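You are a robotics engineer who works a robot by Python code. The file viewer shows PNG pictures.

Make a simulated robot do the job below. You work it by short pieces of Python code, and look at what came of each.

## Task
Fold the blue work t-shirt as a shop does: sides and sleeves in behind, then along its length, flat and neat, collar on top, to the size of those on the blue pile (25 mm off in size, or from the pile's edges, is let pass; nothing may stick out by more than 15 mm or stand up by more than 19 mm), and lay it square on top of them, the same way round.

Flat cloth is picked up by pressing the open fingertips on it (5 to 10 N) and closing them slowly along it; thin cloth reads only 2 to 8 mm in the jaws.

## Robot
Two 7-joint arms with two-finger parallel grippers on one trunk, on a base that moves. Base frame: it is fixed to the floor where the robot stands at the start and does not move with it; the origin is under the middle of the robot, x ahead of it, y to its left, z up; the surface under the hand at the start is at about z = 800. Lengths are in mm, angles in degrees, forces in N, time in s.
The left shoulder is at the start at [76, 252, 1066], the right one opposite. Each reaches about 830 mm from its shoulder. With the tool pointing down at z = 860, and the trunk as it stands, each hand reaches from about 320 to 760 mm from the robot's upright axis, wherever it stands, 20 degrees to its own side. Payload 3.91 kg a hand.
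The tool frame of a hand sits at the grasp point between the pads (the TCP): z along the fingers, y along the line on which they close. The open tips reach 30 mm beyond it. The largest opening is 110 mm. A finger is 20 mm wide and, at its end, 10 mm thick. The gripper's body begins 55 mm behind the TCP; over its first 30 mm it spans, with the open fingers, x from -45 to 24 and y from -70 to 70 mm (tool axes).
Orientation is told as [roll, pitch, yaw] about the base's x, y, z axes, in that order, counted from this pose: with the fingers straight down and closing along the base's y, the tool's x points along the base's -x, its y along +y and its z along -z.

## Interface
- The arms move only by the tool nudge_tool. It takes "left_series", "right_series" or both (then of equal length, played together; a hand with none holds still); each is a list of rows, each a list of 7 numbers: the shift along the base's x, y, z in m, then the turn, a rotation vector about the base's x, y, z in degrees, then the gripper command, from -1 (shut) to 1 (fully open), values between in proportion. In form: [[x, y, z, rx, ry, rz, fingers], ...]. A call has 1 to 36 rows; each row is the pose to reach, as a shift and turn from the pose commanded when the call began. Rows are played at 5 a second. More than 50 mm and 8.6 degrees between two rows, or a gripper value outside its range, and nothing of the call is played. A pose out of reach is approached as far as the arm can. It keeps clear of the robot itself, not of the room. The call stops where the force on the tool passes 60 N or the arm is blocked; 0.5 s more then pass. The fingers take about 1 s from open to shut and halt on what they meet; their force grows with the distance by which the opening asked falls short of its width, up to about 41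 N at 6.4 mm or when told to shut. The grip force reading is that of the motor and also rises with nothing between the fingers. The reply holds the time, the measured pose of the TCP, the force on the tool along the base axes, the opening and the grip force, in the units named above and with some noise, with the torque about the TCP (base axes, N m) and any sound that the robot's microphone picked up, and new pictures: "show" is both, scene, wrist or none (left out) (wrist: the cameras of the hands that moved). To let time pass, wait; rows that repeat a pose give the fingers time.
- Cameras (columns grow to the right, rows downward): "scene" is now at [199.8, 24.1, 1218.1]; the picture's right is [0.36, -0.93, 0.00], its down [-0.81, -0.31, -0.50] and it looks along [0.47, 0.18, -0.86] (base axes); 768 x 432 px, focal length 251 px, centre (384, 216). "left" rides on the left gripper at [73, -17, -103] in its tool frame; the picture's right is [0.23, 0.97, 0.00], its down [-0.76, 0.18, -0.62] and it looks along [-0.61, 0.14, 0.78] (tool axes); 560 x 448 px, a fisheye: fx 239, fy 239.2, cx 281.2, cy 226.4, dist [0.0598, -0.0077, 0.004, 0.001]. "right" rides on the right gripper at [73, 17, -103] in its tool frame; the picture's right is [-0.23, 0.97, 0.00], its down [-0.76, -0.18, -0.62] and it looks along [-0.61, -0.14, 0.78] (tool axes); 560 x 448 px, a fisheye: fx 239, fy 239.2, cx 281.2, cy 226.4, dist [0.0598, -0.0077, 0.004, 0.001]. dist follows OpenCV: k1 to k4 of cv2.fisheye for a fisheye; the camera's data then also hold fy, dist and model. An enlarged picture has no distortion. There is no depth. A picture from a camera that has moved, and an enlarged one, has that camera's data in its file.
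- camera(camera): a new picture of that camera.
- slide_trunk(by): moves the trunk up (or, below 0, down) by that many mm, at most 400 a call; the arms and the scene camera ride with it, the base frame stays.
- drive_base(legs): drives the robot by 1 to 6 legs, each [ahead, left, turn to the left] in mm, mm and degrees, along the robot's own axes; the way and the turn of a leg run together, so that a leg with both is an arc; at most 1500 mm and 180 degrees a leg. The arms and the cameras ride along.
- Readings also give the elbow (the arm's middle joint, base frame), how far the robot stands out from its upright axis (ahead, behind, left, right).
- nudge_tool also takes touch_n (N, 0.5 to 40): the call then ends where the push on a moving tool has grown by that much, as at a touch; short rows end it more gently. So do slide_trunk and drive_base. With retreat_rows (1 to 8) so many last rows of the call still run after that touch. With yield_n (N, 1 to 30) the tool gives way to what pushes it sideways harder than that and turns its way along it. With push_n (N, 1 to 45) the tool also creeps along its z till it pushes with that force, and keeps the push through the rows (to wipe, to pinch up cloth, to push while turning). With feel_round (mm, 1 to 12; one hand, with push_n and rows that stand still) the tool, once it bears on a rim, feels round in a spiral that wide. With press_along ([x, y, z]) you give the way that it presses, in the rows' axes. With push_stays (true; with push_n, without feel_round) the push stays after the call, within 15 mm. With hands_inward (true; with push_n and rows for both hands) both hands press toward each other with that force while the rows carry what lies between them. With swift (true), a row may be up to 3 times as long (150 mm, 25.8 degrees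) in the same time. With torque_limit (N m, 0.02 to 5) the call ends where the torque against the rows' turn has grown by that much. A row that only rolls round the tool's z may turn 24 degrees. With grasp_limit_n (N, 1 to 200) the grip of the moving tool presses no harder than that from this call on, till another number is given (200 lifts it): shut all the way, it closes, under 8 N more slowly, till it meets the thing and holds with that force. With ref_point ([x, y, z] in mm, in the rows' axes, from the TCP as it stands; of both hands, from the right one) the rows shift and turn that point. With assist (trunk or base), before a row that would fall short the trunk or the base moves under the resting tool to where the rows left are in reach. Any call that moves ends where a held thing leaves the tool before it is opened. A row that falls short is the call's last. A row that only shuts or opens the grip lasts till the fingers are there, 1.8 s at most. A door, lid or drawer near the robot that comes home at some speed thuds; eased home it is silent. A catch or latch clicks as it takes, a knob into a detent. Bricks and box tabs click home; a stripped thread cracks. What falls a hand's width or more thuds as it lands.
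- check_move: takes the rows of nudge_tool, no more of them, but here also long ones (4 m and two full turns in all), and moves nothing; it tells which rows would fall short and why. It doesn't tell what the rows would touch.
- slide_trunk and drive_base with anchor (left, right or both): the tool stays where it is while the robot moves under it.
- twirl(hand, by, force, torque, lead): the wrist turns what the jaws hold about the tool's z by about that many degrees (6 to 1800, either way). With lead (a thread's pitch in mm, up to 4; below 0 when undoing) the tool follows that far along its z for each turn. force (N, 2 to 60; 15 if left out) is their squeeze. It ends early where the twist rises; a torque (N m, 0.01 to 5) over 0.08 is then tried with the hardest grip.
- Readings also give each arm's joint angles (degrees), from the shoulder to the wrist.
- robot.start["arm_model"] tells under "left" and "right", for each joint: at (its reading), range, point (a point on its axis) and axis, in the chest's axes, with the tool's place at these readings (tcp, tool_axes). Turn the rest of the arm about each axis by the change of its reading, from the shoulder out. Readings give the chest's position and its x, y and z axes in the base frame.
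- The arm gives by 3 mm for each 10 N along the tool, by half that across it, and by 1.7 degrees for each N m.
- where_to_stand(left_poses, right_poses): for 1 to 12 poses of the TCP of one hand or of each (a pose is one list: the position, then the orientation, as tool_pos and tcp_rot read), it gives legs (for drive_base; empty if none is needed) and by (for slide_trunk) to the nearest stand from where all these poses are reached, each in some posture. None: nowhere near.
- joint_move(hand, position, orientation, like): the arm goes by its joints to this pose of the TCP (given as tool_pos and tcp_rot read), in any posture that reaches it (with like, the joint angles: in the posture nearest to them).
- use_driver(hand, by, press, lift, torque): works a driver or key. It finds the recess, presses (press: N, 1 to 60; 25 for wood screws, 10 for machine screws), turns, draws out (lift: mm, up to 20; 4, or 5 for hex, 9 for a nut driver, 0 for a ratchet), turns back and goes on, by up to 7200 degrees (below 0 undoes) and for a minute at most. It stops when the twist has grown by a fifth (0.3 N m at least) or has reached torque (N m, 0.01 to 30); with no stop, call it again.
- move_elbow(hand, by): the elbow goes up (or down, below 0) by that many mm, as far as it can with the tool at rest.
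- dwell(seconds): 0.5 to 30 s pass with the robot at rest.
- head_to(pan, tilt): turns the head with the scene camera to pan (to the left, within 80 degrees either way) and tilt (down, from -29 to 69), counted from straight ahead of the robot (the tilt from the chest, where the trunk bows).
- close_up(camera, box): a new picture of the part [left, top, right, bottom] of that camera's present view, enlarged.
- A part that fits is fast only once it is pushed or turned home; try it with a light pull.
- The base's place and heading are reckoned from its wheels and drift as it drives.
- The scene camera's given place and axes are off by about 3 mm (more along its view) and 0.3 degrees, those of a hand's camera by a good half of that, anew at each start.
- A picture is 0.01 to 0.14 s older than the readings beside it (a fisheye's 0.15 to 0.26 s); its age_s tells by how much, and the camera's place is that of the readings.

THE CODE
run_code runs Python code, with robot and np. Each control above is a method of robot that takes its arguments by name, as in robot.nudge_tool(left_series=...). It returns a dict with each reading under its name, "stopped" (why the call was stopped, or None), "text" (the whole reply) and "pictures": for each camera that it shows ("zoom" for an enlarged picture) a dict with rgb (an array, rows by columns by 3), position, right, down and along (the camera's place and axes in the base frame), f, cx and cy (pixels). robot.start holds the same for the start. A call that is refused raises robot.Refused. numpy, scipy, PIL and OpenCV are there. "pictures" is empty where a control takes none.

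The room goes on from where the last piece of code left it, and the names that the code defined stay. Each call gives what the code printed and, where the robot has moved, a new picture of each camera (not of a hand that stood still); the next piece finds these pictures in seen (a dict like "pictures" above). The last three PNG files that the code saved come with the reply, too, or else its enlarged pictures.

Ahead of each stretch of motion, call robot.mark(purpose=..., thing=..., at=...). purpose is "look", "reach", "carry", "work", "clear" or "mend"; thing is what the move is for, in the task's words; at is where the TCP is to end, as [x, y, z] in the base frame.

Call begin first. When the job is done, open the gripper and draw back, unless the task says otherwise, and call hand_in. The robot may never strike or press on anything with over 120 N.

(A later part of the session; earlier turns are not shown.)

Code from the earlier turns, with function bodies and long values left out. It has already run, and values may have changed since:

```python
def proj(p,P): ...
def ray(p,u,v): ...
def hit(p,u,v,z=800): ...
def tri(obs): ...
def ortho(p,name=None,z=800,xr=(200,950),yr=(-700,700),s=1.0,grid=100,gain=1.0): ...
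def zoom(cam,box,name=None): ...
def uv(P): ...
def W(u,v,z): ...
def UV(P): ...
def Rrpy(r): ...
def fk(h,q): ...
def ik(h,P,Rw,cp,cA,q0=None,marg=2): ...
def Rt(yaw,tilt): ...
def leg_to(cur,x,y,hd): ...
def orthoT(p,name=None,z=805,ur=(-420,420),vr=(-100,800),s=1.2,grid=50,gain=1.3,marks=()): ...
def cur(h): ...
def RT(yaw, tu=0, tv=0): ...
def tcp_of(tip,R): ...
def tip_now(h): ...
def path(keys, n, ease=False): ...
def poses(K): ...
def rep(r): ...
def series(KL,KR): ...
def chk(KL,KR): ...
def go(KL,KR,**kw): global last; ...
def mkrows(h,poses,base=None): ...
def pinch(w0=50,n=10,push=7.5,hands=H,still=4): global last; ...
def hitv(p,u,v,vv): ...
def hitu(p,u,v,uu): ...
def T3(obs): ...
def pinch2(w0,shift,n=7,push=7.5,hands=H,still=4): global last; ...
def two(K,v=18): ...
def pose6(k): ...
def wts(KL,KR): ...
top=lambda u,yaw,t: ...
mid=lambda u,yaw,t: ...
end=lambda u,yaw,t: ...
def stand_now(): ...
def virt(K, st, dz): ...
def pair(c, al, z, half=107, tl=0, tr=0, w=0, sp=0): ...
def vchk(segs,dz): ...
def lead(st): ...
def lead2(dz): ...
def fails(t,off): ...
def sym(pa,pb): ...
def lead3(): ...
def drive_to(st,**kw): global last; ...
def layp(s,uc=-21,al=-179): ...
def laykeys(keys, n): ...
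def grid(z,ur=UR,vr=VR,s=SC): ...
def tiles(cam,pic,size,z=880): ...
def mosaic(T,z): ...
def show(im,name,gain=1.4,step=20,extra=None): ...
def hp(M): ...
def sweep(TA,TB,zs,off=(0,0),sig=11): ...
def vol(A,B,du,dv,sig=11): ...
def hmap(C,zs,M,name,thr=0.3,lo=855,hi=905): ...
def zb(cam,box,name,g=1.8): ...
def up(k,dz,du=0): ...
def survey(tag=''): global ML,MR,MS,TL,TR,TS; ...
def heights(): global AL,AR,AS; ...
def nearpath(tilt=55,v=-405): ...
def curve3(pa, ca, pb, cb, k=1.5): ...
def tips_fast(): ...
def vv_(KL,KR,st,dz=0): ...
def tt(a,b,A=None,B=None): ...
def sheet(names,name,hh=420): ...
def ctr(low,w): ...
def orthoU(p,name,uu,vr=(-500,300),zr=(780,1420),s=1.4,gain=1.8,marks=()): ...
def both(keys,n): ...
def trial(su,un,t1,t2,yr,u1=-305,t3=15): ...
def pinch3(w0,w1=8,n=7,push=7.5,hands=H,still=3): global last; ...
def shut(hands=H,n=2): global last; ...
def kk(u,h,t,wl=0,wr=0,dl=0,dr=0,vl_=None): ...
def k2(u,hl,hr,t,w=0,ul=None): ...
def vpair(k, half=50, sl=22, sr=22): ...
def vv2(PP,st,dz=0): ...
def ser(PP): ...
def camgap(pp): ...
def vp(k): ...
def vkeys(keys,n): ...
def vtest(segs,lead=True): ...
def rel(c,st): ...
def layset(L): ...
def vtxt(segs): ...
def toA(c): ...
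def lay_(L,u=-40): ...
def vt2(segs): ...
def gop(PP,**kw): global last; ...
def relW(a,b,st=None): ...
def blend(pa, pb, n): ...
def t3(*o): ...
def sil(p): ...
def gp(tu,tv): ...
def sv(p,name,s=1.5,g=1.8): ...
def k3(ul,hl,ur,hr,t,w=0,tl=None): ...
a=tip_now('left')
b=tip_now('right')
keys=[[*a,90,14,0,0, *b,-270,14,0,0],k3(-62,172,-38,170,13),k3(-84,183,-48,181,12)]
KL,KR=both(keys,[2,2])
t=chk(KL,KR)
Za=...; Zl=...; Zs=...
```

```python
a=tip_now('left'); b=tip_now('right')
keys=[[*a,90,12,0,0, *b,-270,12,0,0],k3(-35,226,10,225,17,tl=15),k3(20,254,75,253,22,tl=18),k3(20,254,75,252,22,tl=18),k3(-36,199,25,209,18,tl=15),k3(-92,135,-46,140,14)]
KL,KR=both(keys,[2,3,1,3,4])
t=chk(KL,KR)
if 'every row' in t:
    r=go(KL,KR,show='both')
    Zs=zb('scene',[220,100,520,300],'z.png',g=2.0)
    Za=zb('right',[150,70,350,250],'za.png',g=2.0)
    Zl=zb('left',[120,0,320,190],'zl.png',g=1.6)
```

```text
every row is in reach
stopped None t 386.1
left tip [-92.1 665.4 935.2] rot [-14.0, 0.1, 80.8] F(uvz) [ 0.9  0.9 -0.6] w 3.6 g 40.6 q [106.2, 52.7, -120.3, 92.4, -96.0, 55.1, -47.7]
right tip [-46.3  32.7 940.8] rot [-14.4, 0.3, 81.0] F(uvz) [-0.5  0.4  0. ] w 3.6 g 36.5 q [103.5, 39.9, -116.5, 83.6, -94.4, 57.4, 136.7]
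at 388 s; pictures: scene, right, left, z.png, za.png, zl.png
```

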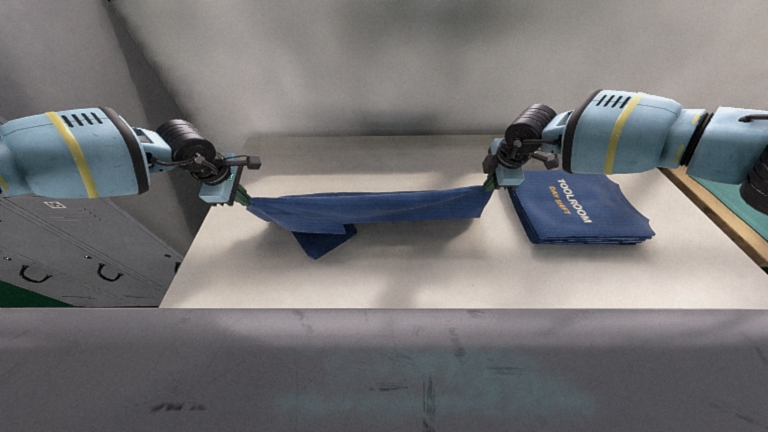

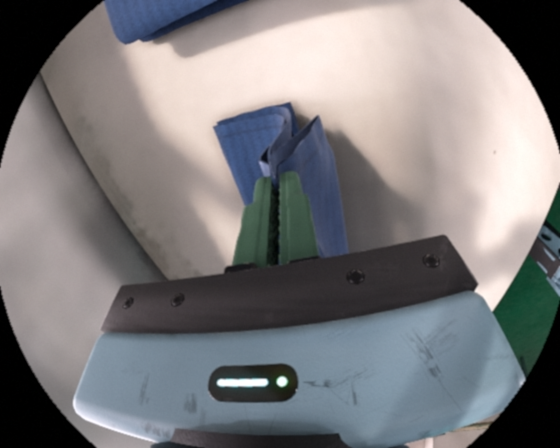

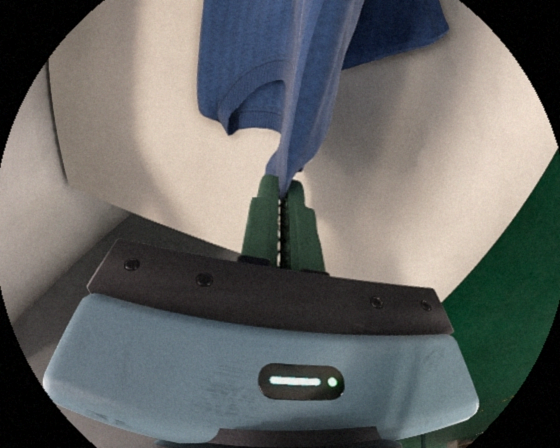

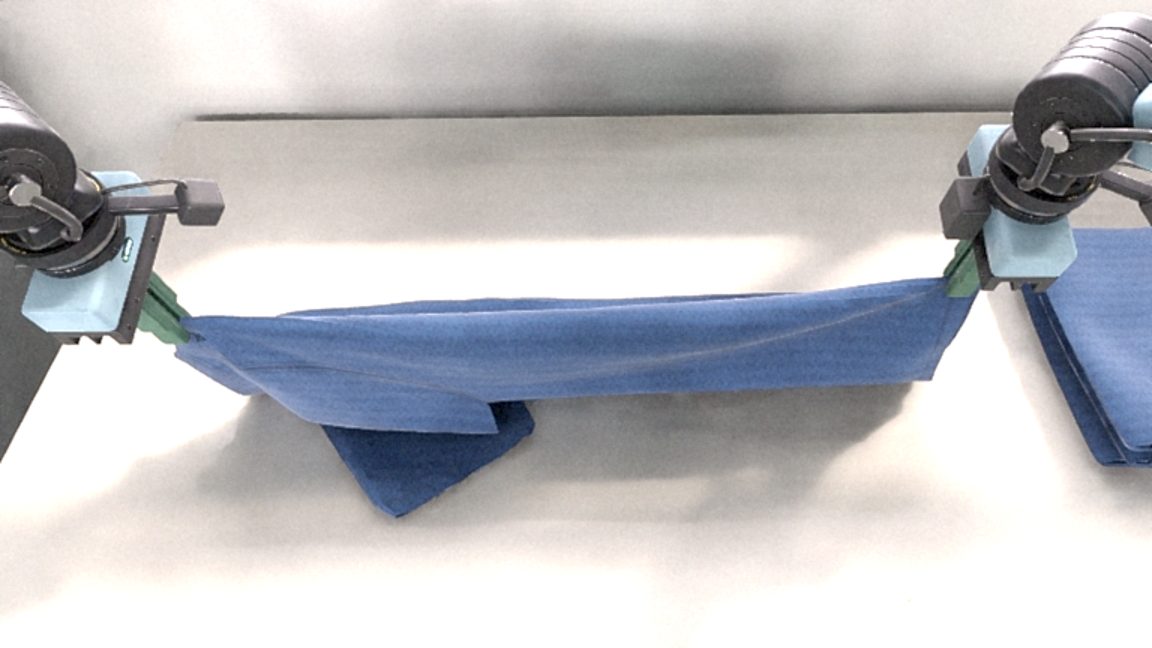

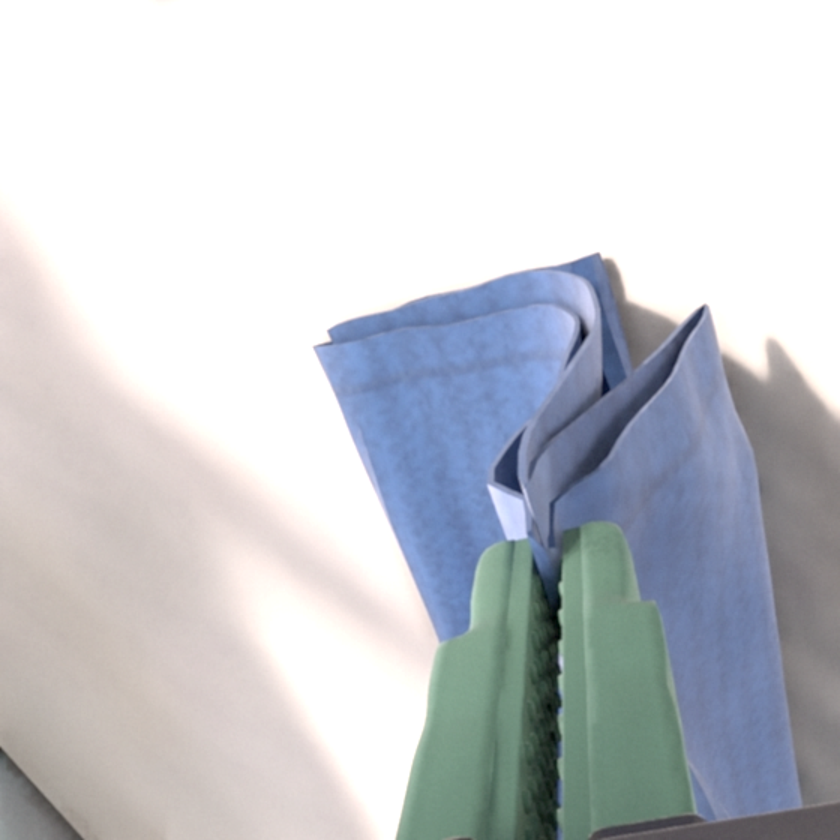

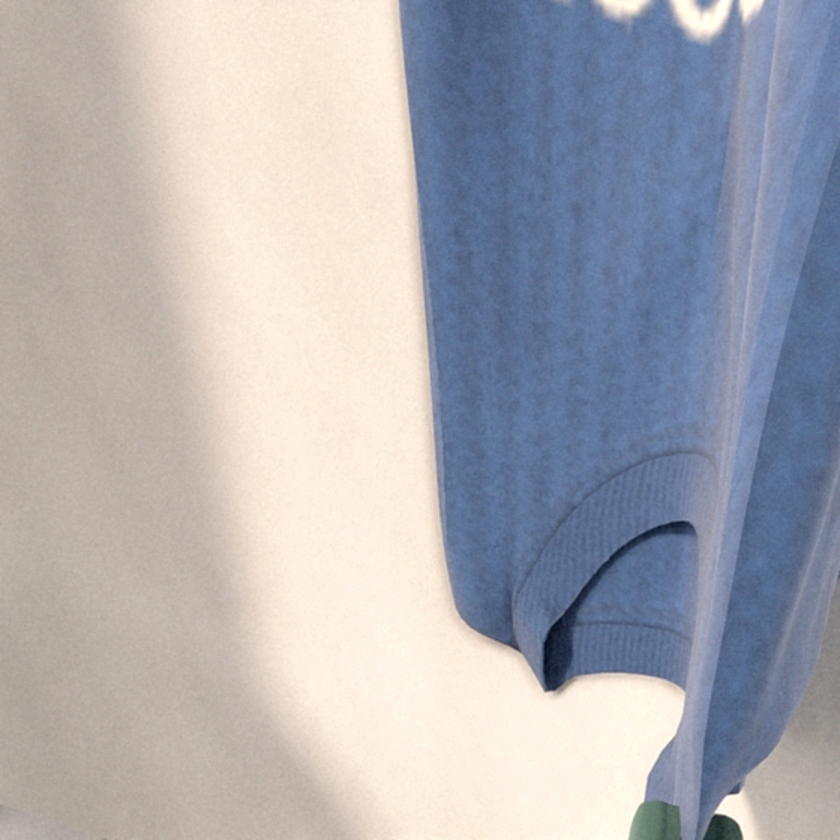

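```python
for z in (806,812):
    print(z,'hem',[UV(hit(Za,a/1.5,b/1.5,z))[:2].round(0) for a,b in ((315,347),(375,490),(438,637),(598,254))],'\n   sh',[UV(hit(Zl,a/1.5,b/1.5,z))[:2].round(0) for a,b in ((460,615),(440,500),(426,300),(408,100),(400,5),(548,690))])
print('scene',[UV(hit(Zs,a/1.5,b/1.5,815))[:2].round(0) for a,b in ((290,313),(400,303),(500,297),(650,298),(780,293))])
```

```text
806 hem [array([74., 15.]), array([73., 67.]), array([ 70., 135.]), array([-28.,   5.])] 
   sh [array([ 43., 668.]), array([ 52., 629.]), array([ 56., 573.]), array([ 60., 531.]), array([ 61., 514.]), array([  0., 688.])]
812 hem [array([70., 13.]), array([69., 64.]), array([ 66., 131.]), array([-30.,   4.])] 
   sh [array([ 40., 667.]), array([ 48., 628.]), array([ 52., 573.]), array([ 56., 532.]), array([ 58., 516.]), array([ -2., 686.])]
scene [array([ 39., 653.]), array([ 53., 542.]), array([ 62., 439.]), array([ 61., 283.]), array([ 69., 146.])]
at 388 s; pictures: none, as the robot has not moved
```

```python
tt((706,306),(932,380),Za,Zs)
a=tip_now('left'); b=tip_now('right')
keys=[[*a,90,14,0,0, *b,-270,14,0,0],k3(-130,100,-92,102,17),k3(-181,50,-152,50,22),k3(-222,14,-203,13,27)]
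KL,KR=both(keys,[3,4,4])
t=chk(KL,KR)
if 'every row' in t:
    r=go(KL,KR,show='both')
    Sx=robot.camera(camera='scene')['pictures']['scene']
    orthoT(Sx,'o1.png',z=815,ur=(-330,200),vr=(-60,780),s=1.3,gain=1.7)
    Za=zb('right',[60,110,330,290],'za.png',g=2.0)
    Zs=zb('scene',[230,170,520,300],'z.png',g=2.0)
```

```text
(706, 306) (932, 380) (array([-58.9,  19.6, 829. ]), array([2.1, 2.1]))
every row is in reach
stopped None t 390.4
left tip [-221.3  666.5  813.9] rot [-26.7, 0.2, 80.9] F(uvz) [ 0.7  1.1 -0.2] w 3.6 g 40.9 q [85.3, 66.8, -123.0, 115.5, -152.1, 44.2, -7.6]
right tip [-203.4   32.9  813.4] rot [-26.5, -0.4, 80.9] F(uvz) [-0.7  0.4  0.2] w 3.6 g 36.7 q [67.9, 58.3, -100.3, 115.4, -151.0, 57.5, 169.8]
at 391 s; pictures: scene, right, left, o1.png, za.png, z.png
```

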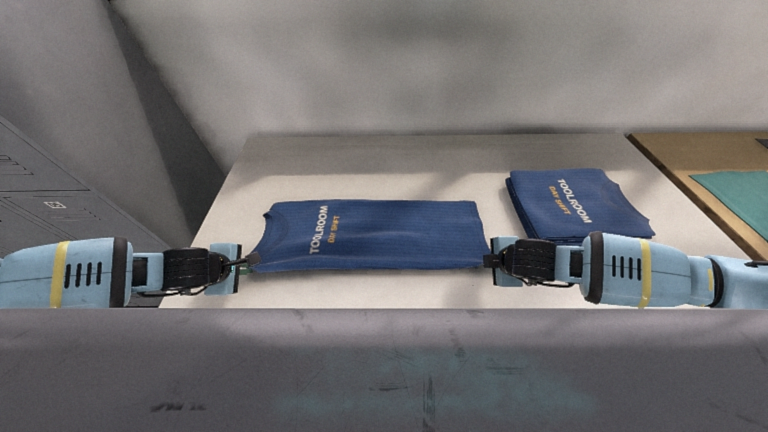

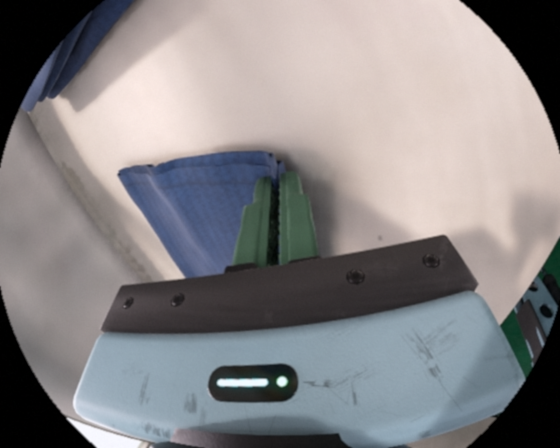

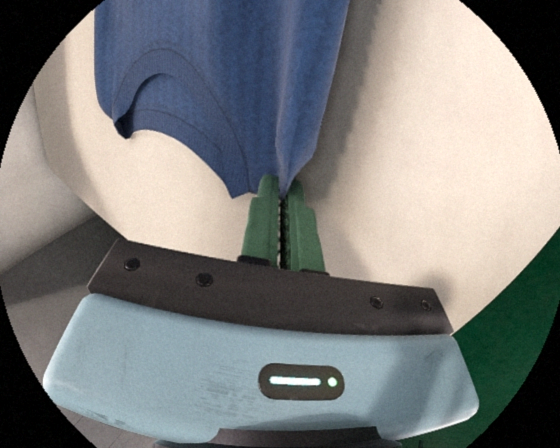

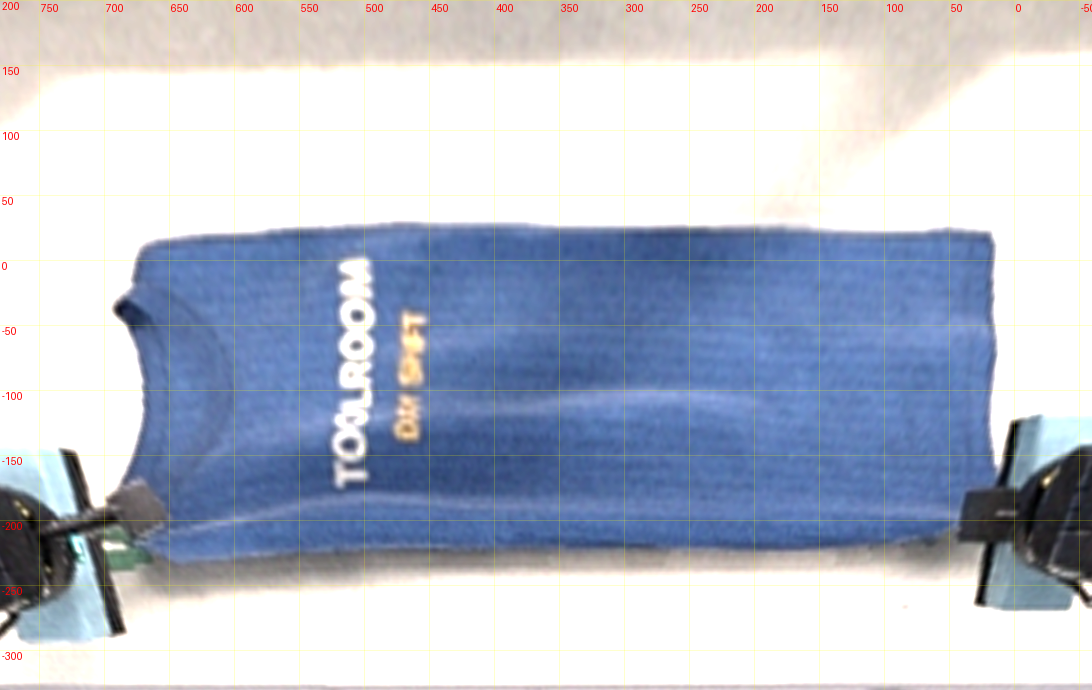

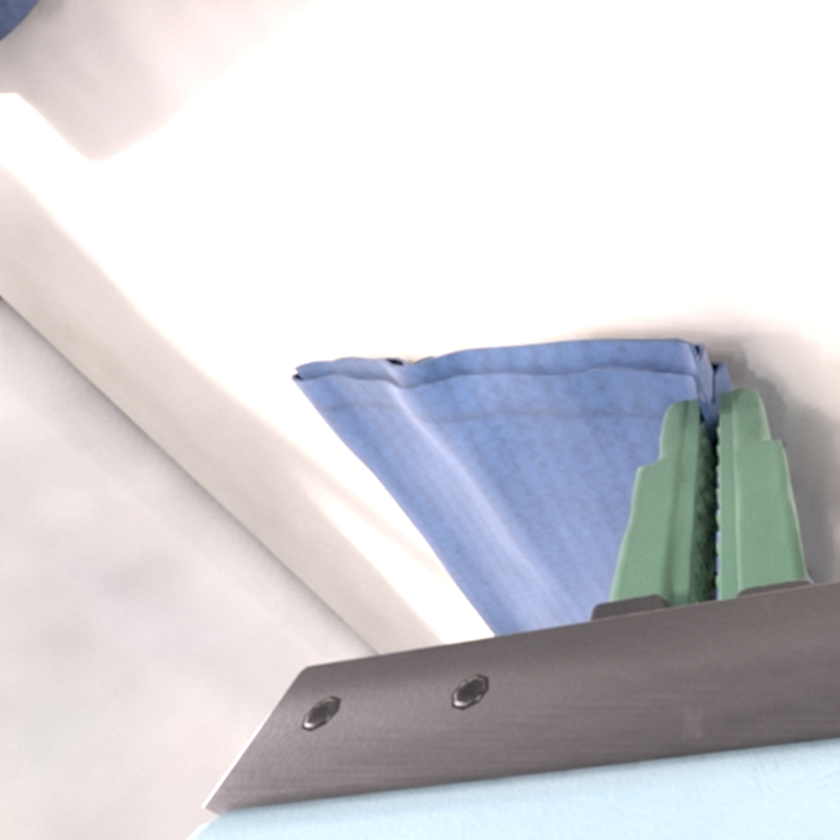

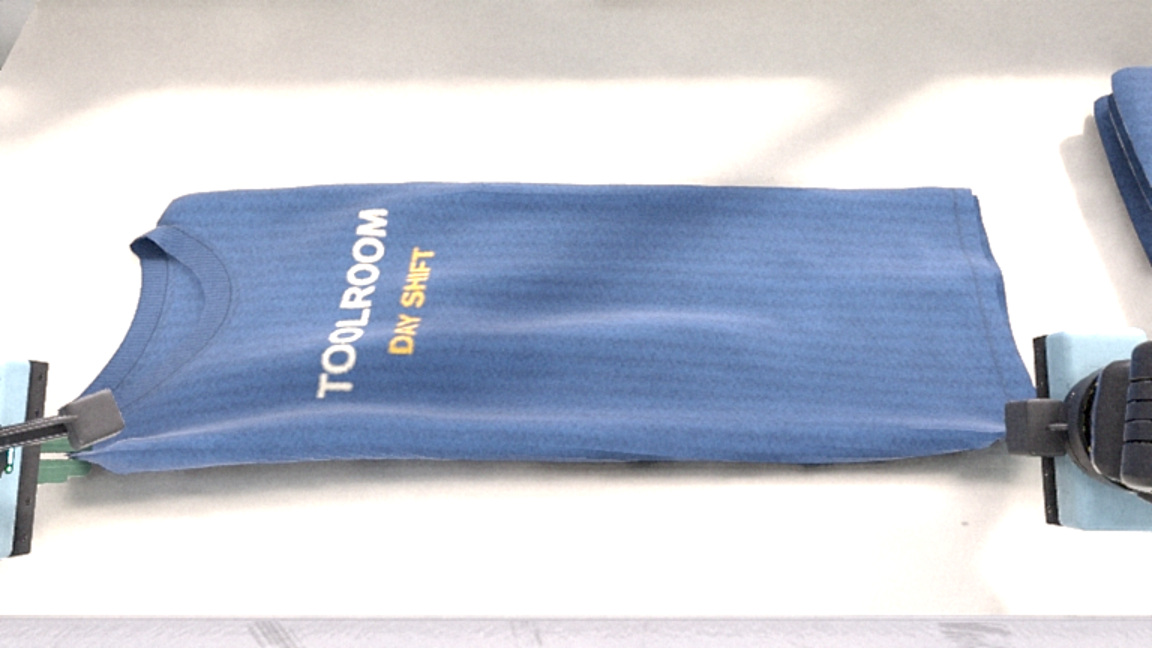

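```python
a=tip_now('left'); b=tip_now('right')
vl,vr=667,31
keys=[[*a,90,27,0,0, *b,-270,27,0,0],k3(-245,13,-232,12,27)]
KL,KR=both(keys,[3])
t=chk(KL,KR)
if 'every row' in t:
    r=go(KL,KR,show='both')
    Sx=robot.camera(camera='scene')['pictures']['scene']
    orthoT(Sx,'o1.png',z=815,ur=(-330,200),vr=(-60,780),s=1.3,gain=1.7)
    Zl=zb('left',[80,0,400,230],'zl.png',g=1.8)
    Zs=zb('scene',[230,170,520,300],'z.png',g=2.0)
```

```text
every row is in reach
stopped None t 391.7
left tip [-245.9  667.7  813.4] rot [-27.1, -0.2, 80.9] F(uvz) [0.7 0.9 0. ] w 3.6 g 40.7 q [80.1, 70.0, -119.3, 119.4, -156.5, 46.6, -6.8]
right tip [-232.2   30.5  811.3] rot [-26.9, 0.1, 80.9] F(uvz) [-0.3  0.8  0.3] w 3.6 g 36.6 q [60.0, 61.0, -94.6, 120.0, -155.8, 60.5, 170.0]
at 392 s; pictures: scene, right, left, o1.png, zl.png, z.png
```

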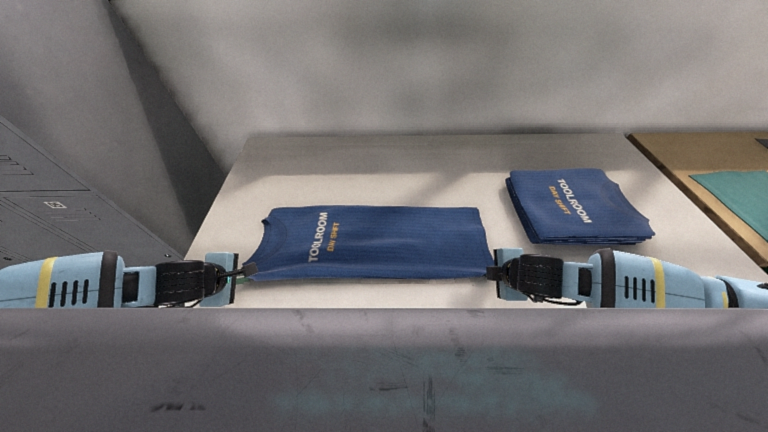

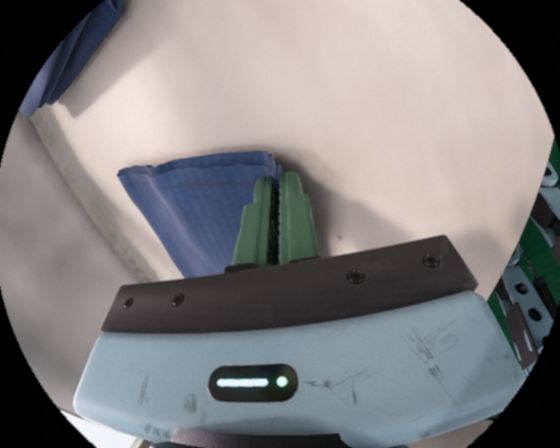

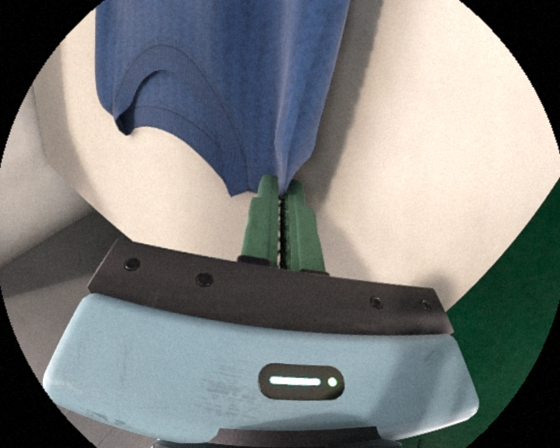

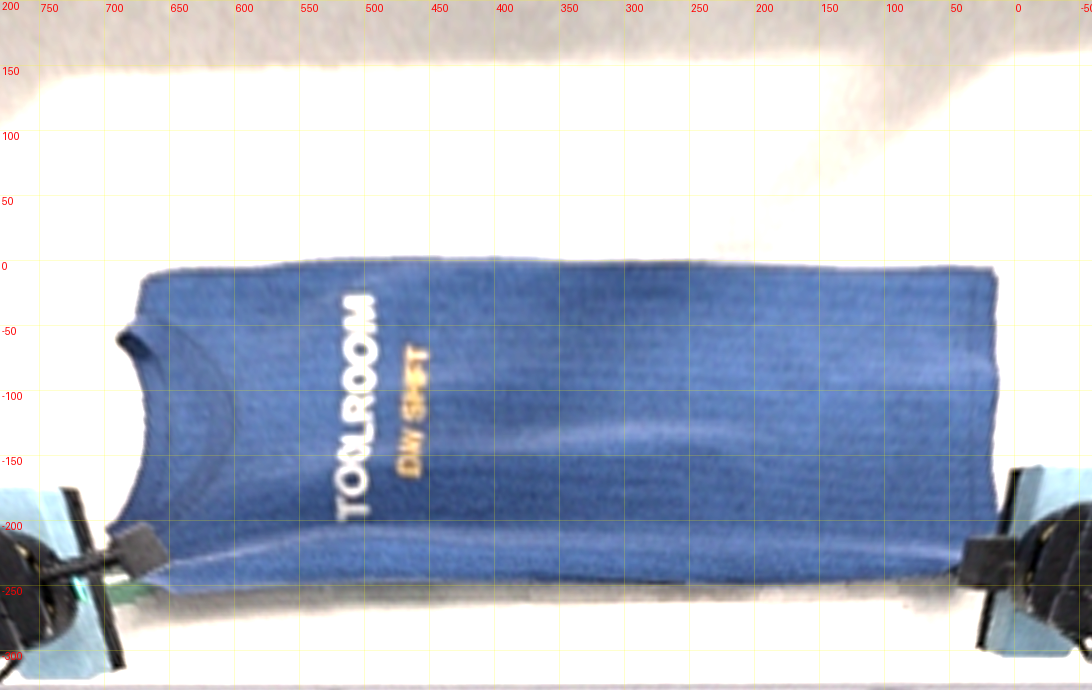

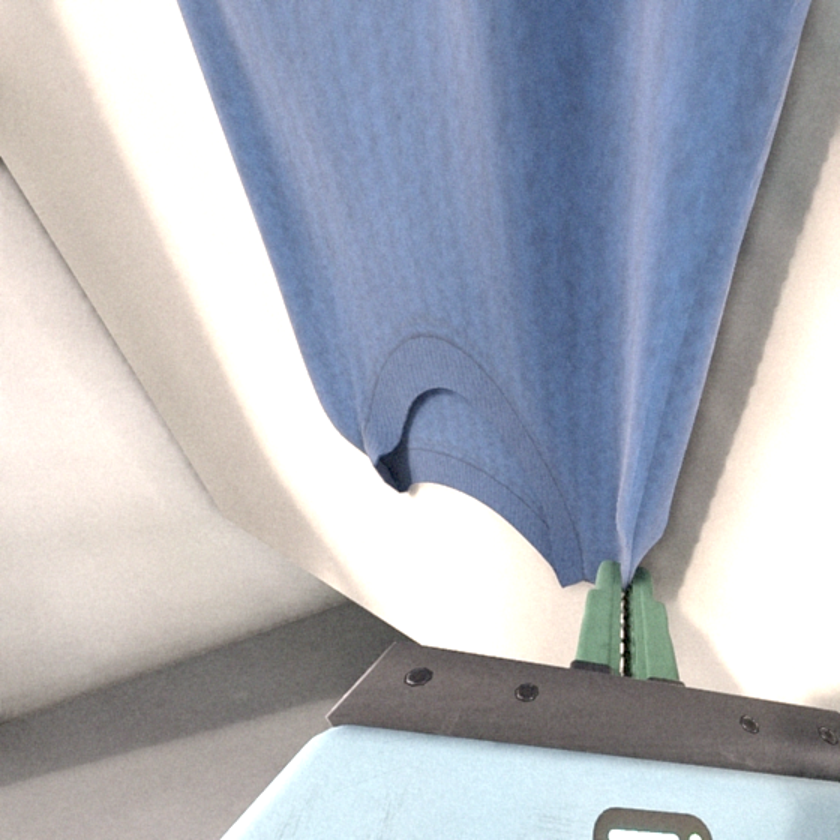

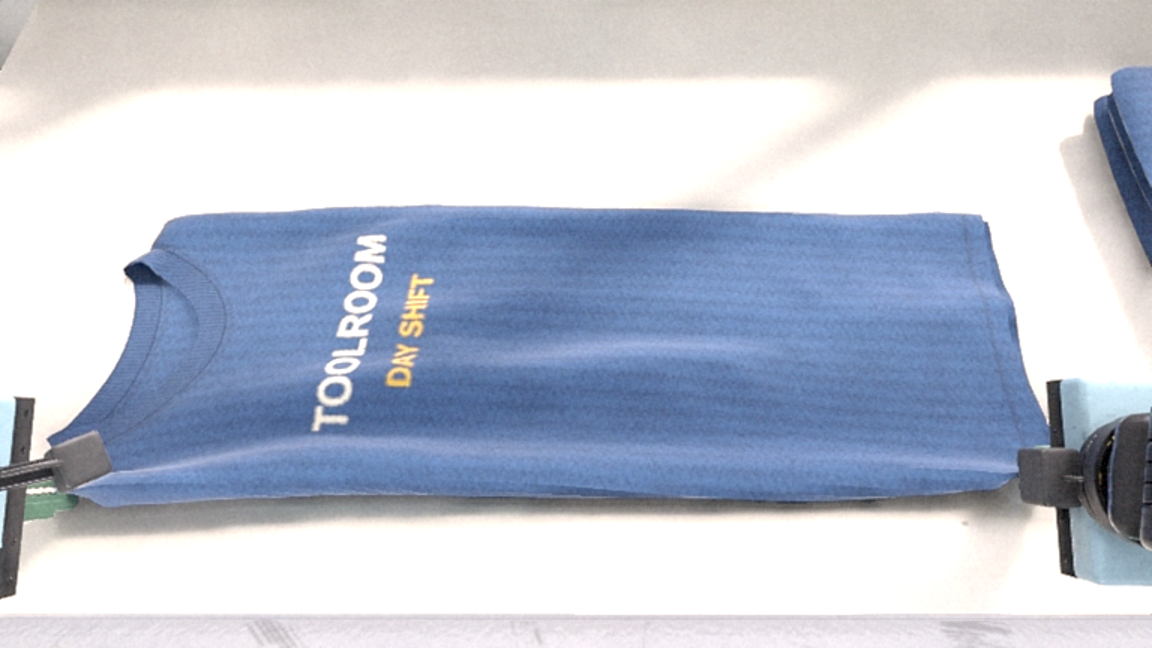

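```python
keys=[k3(-245,13,-232,12,27),k3(-245,11,-232,10,27),k3(-245,12,-232,11,26,w=22),k3(-256,30,-243,29,20,w=26),k3(-267,62,-254,61,10,w=34),k3(-263,130,-252,130,0,w=44)]
KL,KR=both(keys,[1,3,2,2,2]); t=chk(KL,KR)
if 'every row' in t:
    robot.mark(purpose='clear',thing='blue work t-shirt',at=[float(x) for x in W(-252,vr,960)])
    r=go(KL,KR,show='both')
    Rx=robot.camera(camera='right')['pictures']['right']; Sx=robot.camera(camera='scene')['pictures']['scene']; Lx=robot.camera(camera='left')['pictures']['left']
    orthoT(Sx,'o1.png',z=812,ur=(-330,100),vr=(-60,780),s=1.4,gain=1.7)
    Zs=zb('scene',[230,170,520,300],'z.png',g=2.0); Za=zb('right',[130,60,370,240],'za.png',g=2.0)
```

```text
every row is in reach
stopped None t 394.4
left tip [-262.5  666.2  929.9] rot [-0.1, 0.0, 80.7] F(uvz) [ 1.   1.5 -0.4] w 44.1 g 0.1 q [102.7, 70.5, -115.0, 119.2, -99.2, 71.1, -40.4]
right tip [-252.3   31.3  930.3] rot [-0.4, 0.3, 80.9] F(uvz) [-0.5 -0.1  0.1] w 44.5 g 0.0 q [71.2, 60.6, -77.5, 120.6, -107.4, 86.9, 149.2]
at 394 s; pictures: scene, right, left, o1.png, z.png, za.png
```

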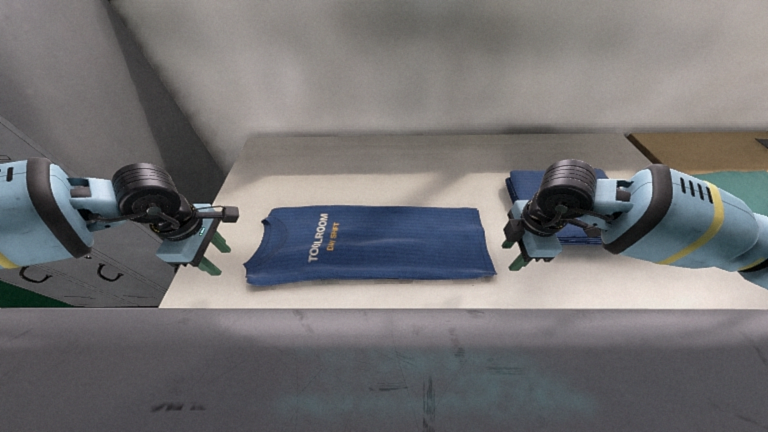

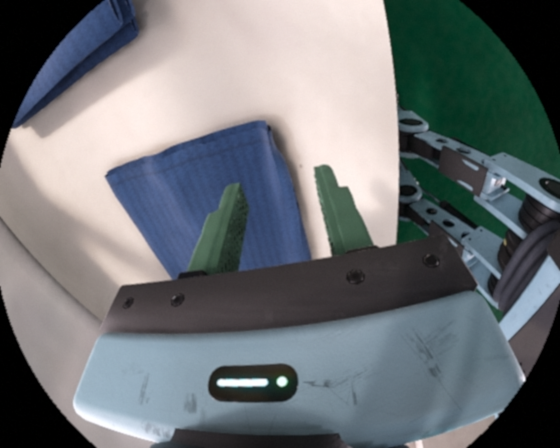

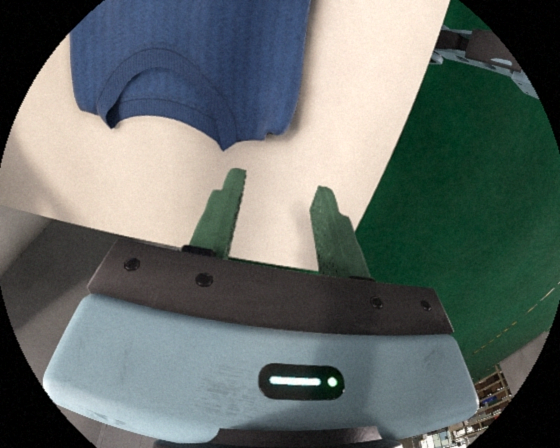

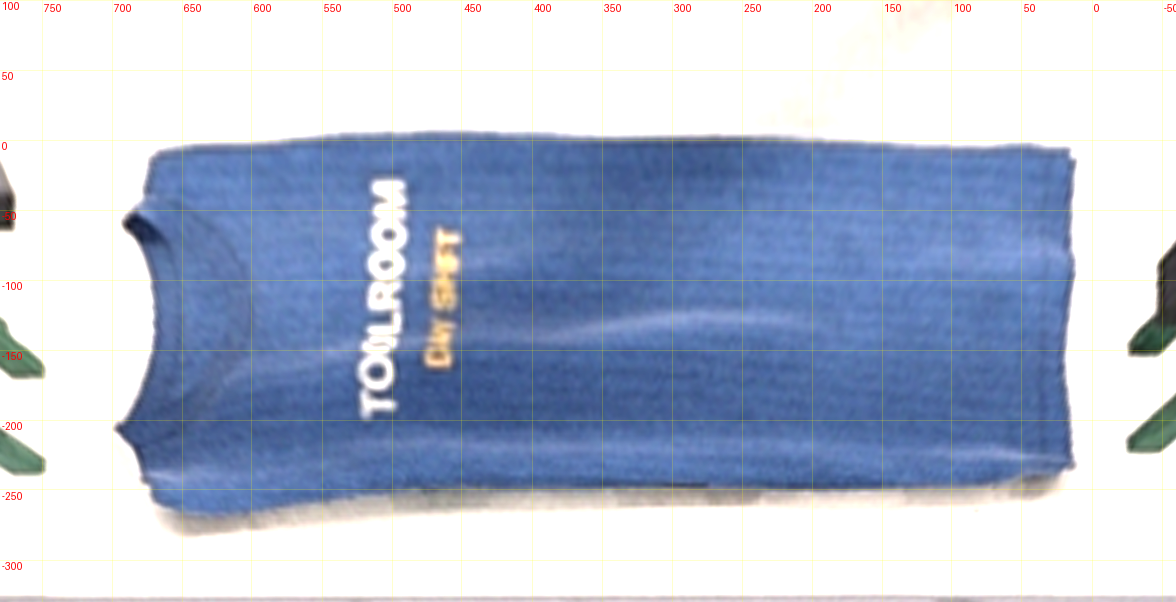

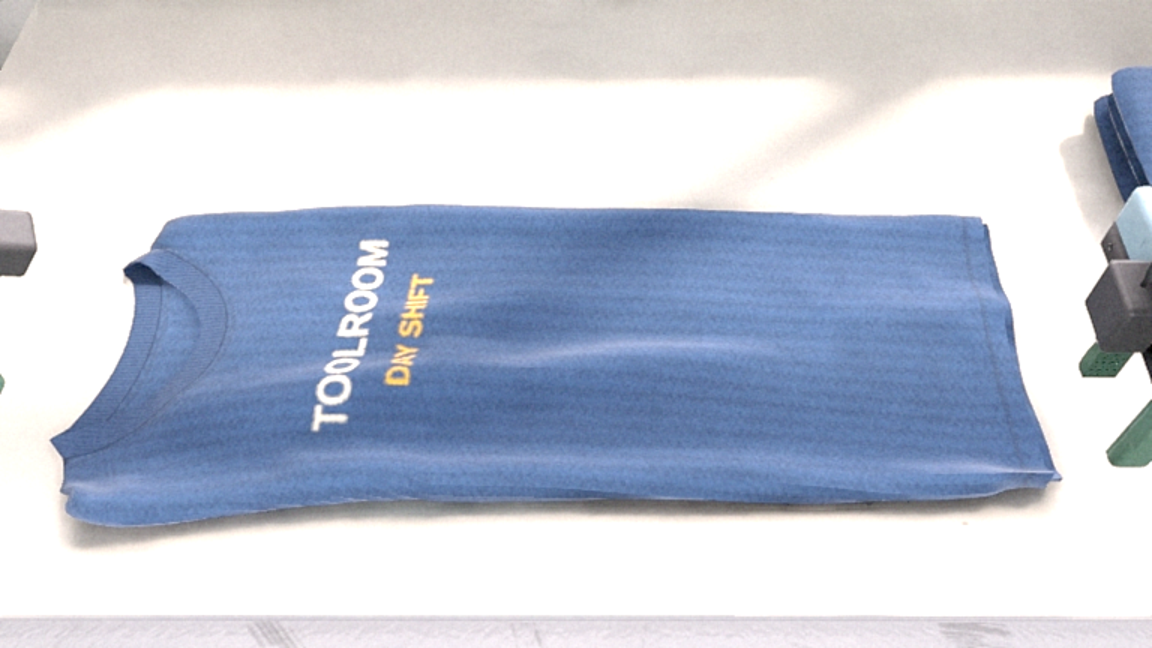

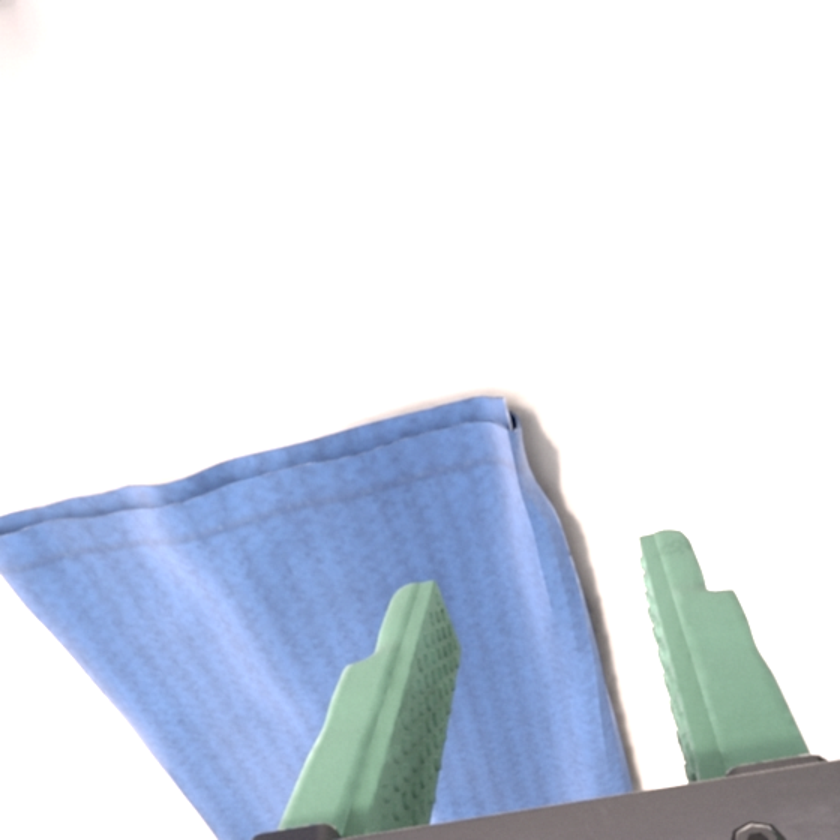

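```python
robot.mark(purpose='reach',thing='blue work t-shirt',at=[float(x) for x in W(-226,338,833)])
r=drive_to([-518,147,25])
Sx=robot.camera(camera='scene')['pictures']['scene']
orthoT(Sx,'o1.png',z=812,ur=(-330,160),vr=(-520,780),s=1.0,gain=1.7)
hd=stand_now()[2]
L,Rr=pair((-125.5,339),0.7,845,half=100.5,w=52); print(L,Rr)
L[4]=2; Rr[4]=-2
KL=path([[*tip_now('left'),90+hd,0,0,44],[-250,450,940,165,0,0,52],[-234,354,880,180.7,2,0,52],L],[25,7,3])
KR=path([[*tip_now('right'),-270+hd,0,0,44],[10,275,940,-52,0,0,52],[-16,332,880,-6,-2,0,52],Rr],[25,7,3])
print([round(camgap(pp)) for pp in zip(poses(KL),poses(KR))])
t=chk(KL,KR)
```

```text
leg [  58.1 -181.    24.7]
stopped None t 396.7
left tip [-349.2  619.6  930. ] rot [-0.1, 0.1, 105.6] F(uvz) [ 0.3  1.7 -0.6] w 44.1 g 0.1 q [102.6, 70.5, -114.9, 119.3, -99.3, 71.1, -40.4]
right tip [-71.9  48.1 930.7] rot [-0.5, 0.3, 105.8] F(uvz) [-0.3  0.2  0.2] w 44.5 g 0.0 q [71.2, 60.6, -77.5, 120.6, -107.5, 86.9, 149.2]
stand [-519.5  151.    25. ]
[np.float64(-225.99249965087543), np.float64(337.77219141605764), 845, 180.7, np.float64(0.0), np.float64(0.0), 52] [np.float64(-25.00750034912457), np.float64(340.22780858394236), 845, 0.7, np.float64(0.0), np.float64(0.0), 52]
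[535, 512, 489, 465, 442, 420, 398, 376, 356, 336, 317, 300, 284, 270, 257, 246, 236, 228, 221, 207, 187, 168, 150, 134, 119, 101, 84, 69, 55, 43, 32, 22, 15, 8, 0]
every row is in reach
at 397 s; pictures: scene, right, left, o1.png
```

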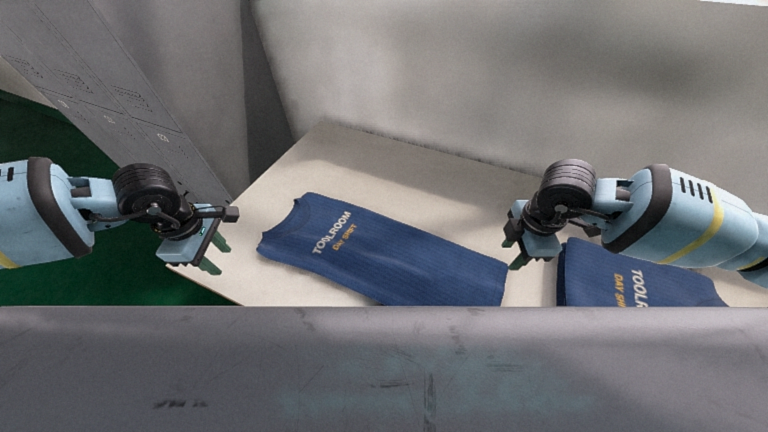

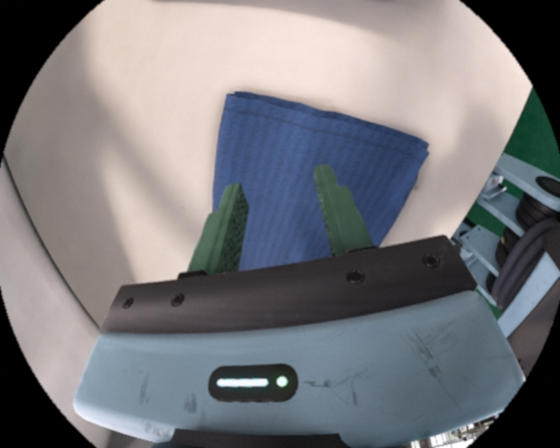

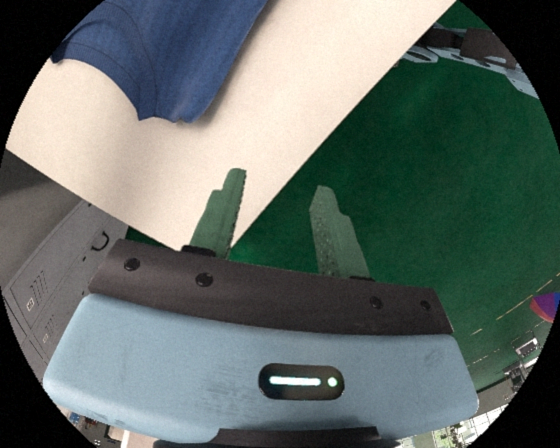

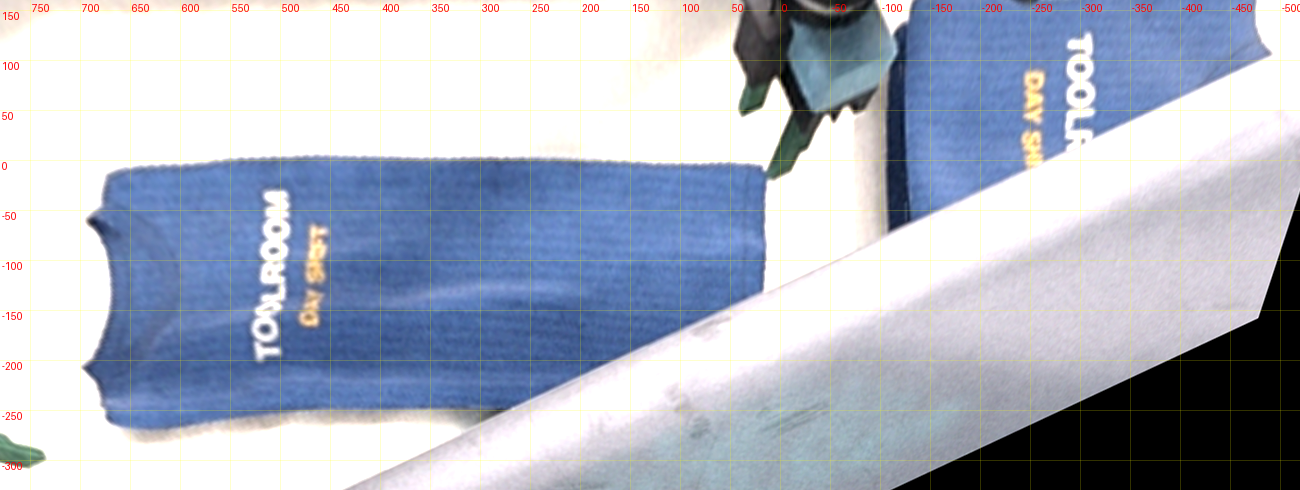

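```python
L,Rr=pair((-125.5,339),0.7,845,half=100.5,w=52,sp=3)
KL=path([[*tip_now('left'),90+hd,0,0,44],[-250,450,940,165,0,0,52],[-234,354,880,180.7,3,0,52],L],[25,7,3])
KR=path([[*tip_now('right'),-270+hd,0,0,44],[10,275,940,-52,0,0,52],[-16,332,880,-6,-3,0,52],Rr],[25,7,3])
t=chk(KL,KR)
if 'every row' in t:
    r=go(KL,KR,show='both')
    Rx=robot.camera(camera='right')['pictures']['right']; Lx=robot.camera(camera='left')['pictures']['left']
    orthoT(Lx,'o2.png',z=810,ur=(-300,40),vr=(150,540),s=2,grid=20,gain=1.6,marks=[tip_now('left'),tip_now('right')])
    orthoT(Rx,'o3.png',z=810,ur=(-300,40),vr=(150,540),s=2,grid=20,gain=1.6,marks=[tip_now('left'),tip_now('right')])
```

```text
every row is in reach
stopped None t 404.3
left tip [-225.   336.8  845.1] rot [0.0, 2.9, 171.6] F(uvz) [ 0.6  2.7 -0.5] w 50.1 g 0.0 q [85.5, 19.9, -109.9, 106.8, -112.3, 69.9, 68.8]
right tip [-24.4 339.9 845.2] rot [-0.1, 2.9, -8.4] F(uvz) [-0.7 -0.4  0.6] w 50.4 g 0.0 q [79.6, 3.9, -92.3, 51.0, -99.8, 76.6, -107.2]
at 404 s; pictures: scene, right, left, o2.png, o3.png
```

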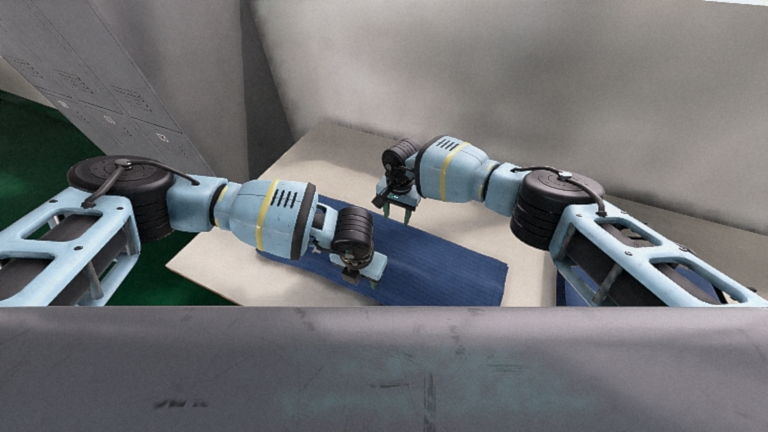

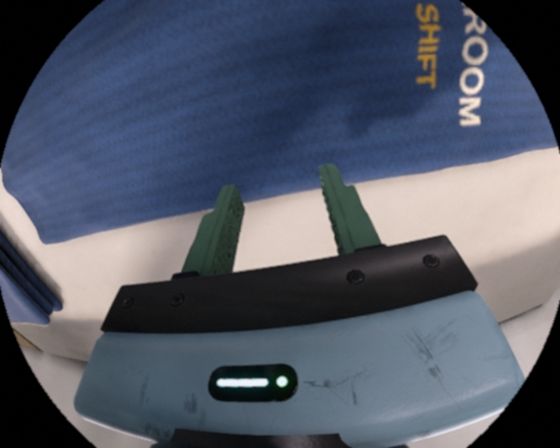

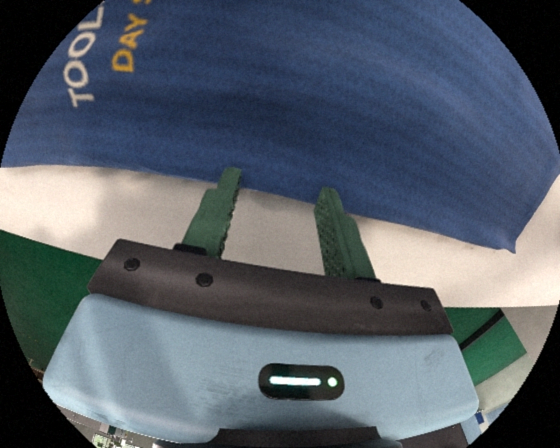

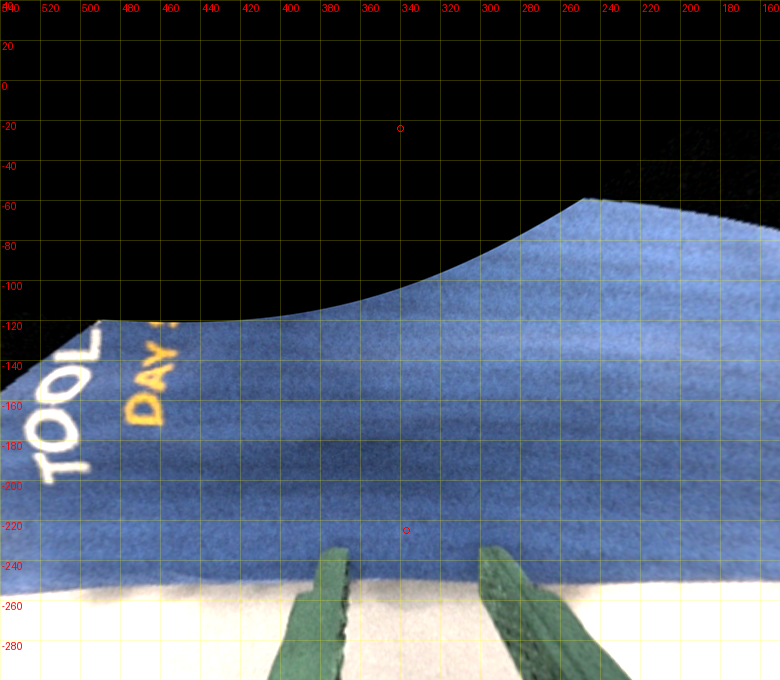

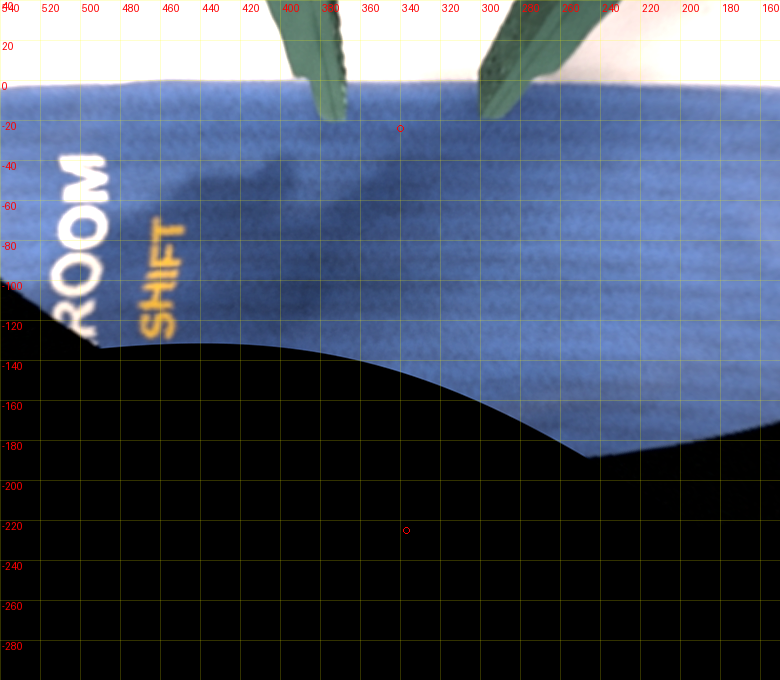

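```python
print('hem',UV(hit(Rx,45,243,808)),UV(hit(Lx,514,252,820)))
L,Rr=pair((-124,339),0.7,804.5,half=99.5,w=52,sp=3)
KL=path([[*tip_now('left'),*L[3:]],[*L[:2],816,*L[3:]],L],[2,3])
KR=path([[*tip_now('right'),*Rr[3:]],[*Rr[:2],816,*Rr[3:]],Rr],[2,3])
t=chk(KL,KR)
if 'every row' in t:
    robot.mark(purpose='work',thing='blue work t-shirt',at=[float(x) for x in W(-223,338,834)])
    r=go(KL,KR,show='none')
    ws=[52]*4+list(np.linspace(52,16,7)[1:])+[0,0,0]
    rows=[[0,0,0,0,0,0,float(w/55-1)] for w in ws]
    last=r=robot.nudge_tool(left_series=rows,right_series=rows,push_n=8,show='both'); rep(r)
    Zq=zb('left',[200,100,360,260],'o1.png'); Zq2=zb('right',[200,100,360,260],'o2.png')
```

```text
hem [ -7.6   4.  808. ] [-242.2   17.1  820. ]
every row is in reach
stopped None t 405.7
left tip [-223.8  338.1  804.9] rot [0.0, 2.9, 171.5] F(uvz) [0.7 2.6 1.2] w 50.1 g 0.0 q [81.3, 18.7, -111.7, 101.9, -115.8, 66.9, 67.4]
right tip [-24.9 339.8 805. ] rot [-0.1, 2.9, -8.4] F(uvz) [-0.5 -0.6  1.9] w 50.4 g 0.1 q [76.0, 0.5, -93.2, 43.0, -100.6, 72.8, -111.2]
stopped None t 414.6
left tip [-223.8  337.6  803.1] rot [0.2, 3.3, 171.4] F(uvz) [1.3 2.6 5.5] w 6.2 g 6.4 q [81.0, 18.8, -111.6, 101.8, -116.4, 66.6, 67.4]
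right tip [-24.  340.7 802.6] rot [0.2, 3.0, -8.4] F(uvz) [-2.3 -0.3  8.6] w 8.1 g 9.3 q [75.8, 0.2, -93.1, 42.0, -100.4, 72.3, -111.9]
at 415 s; pictures: scene, right, left, o1.png, o2.png
```

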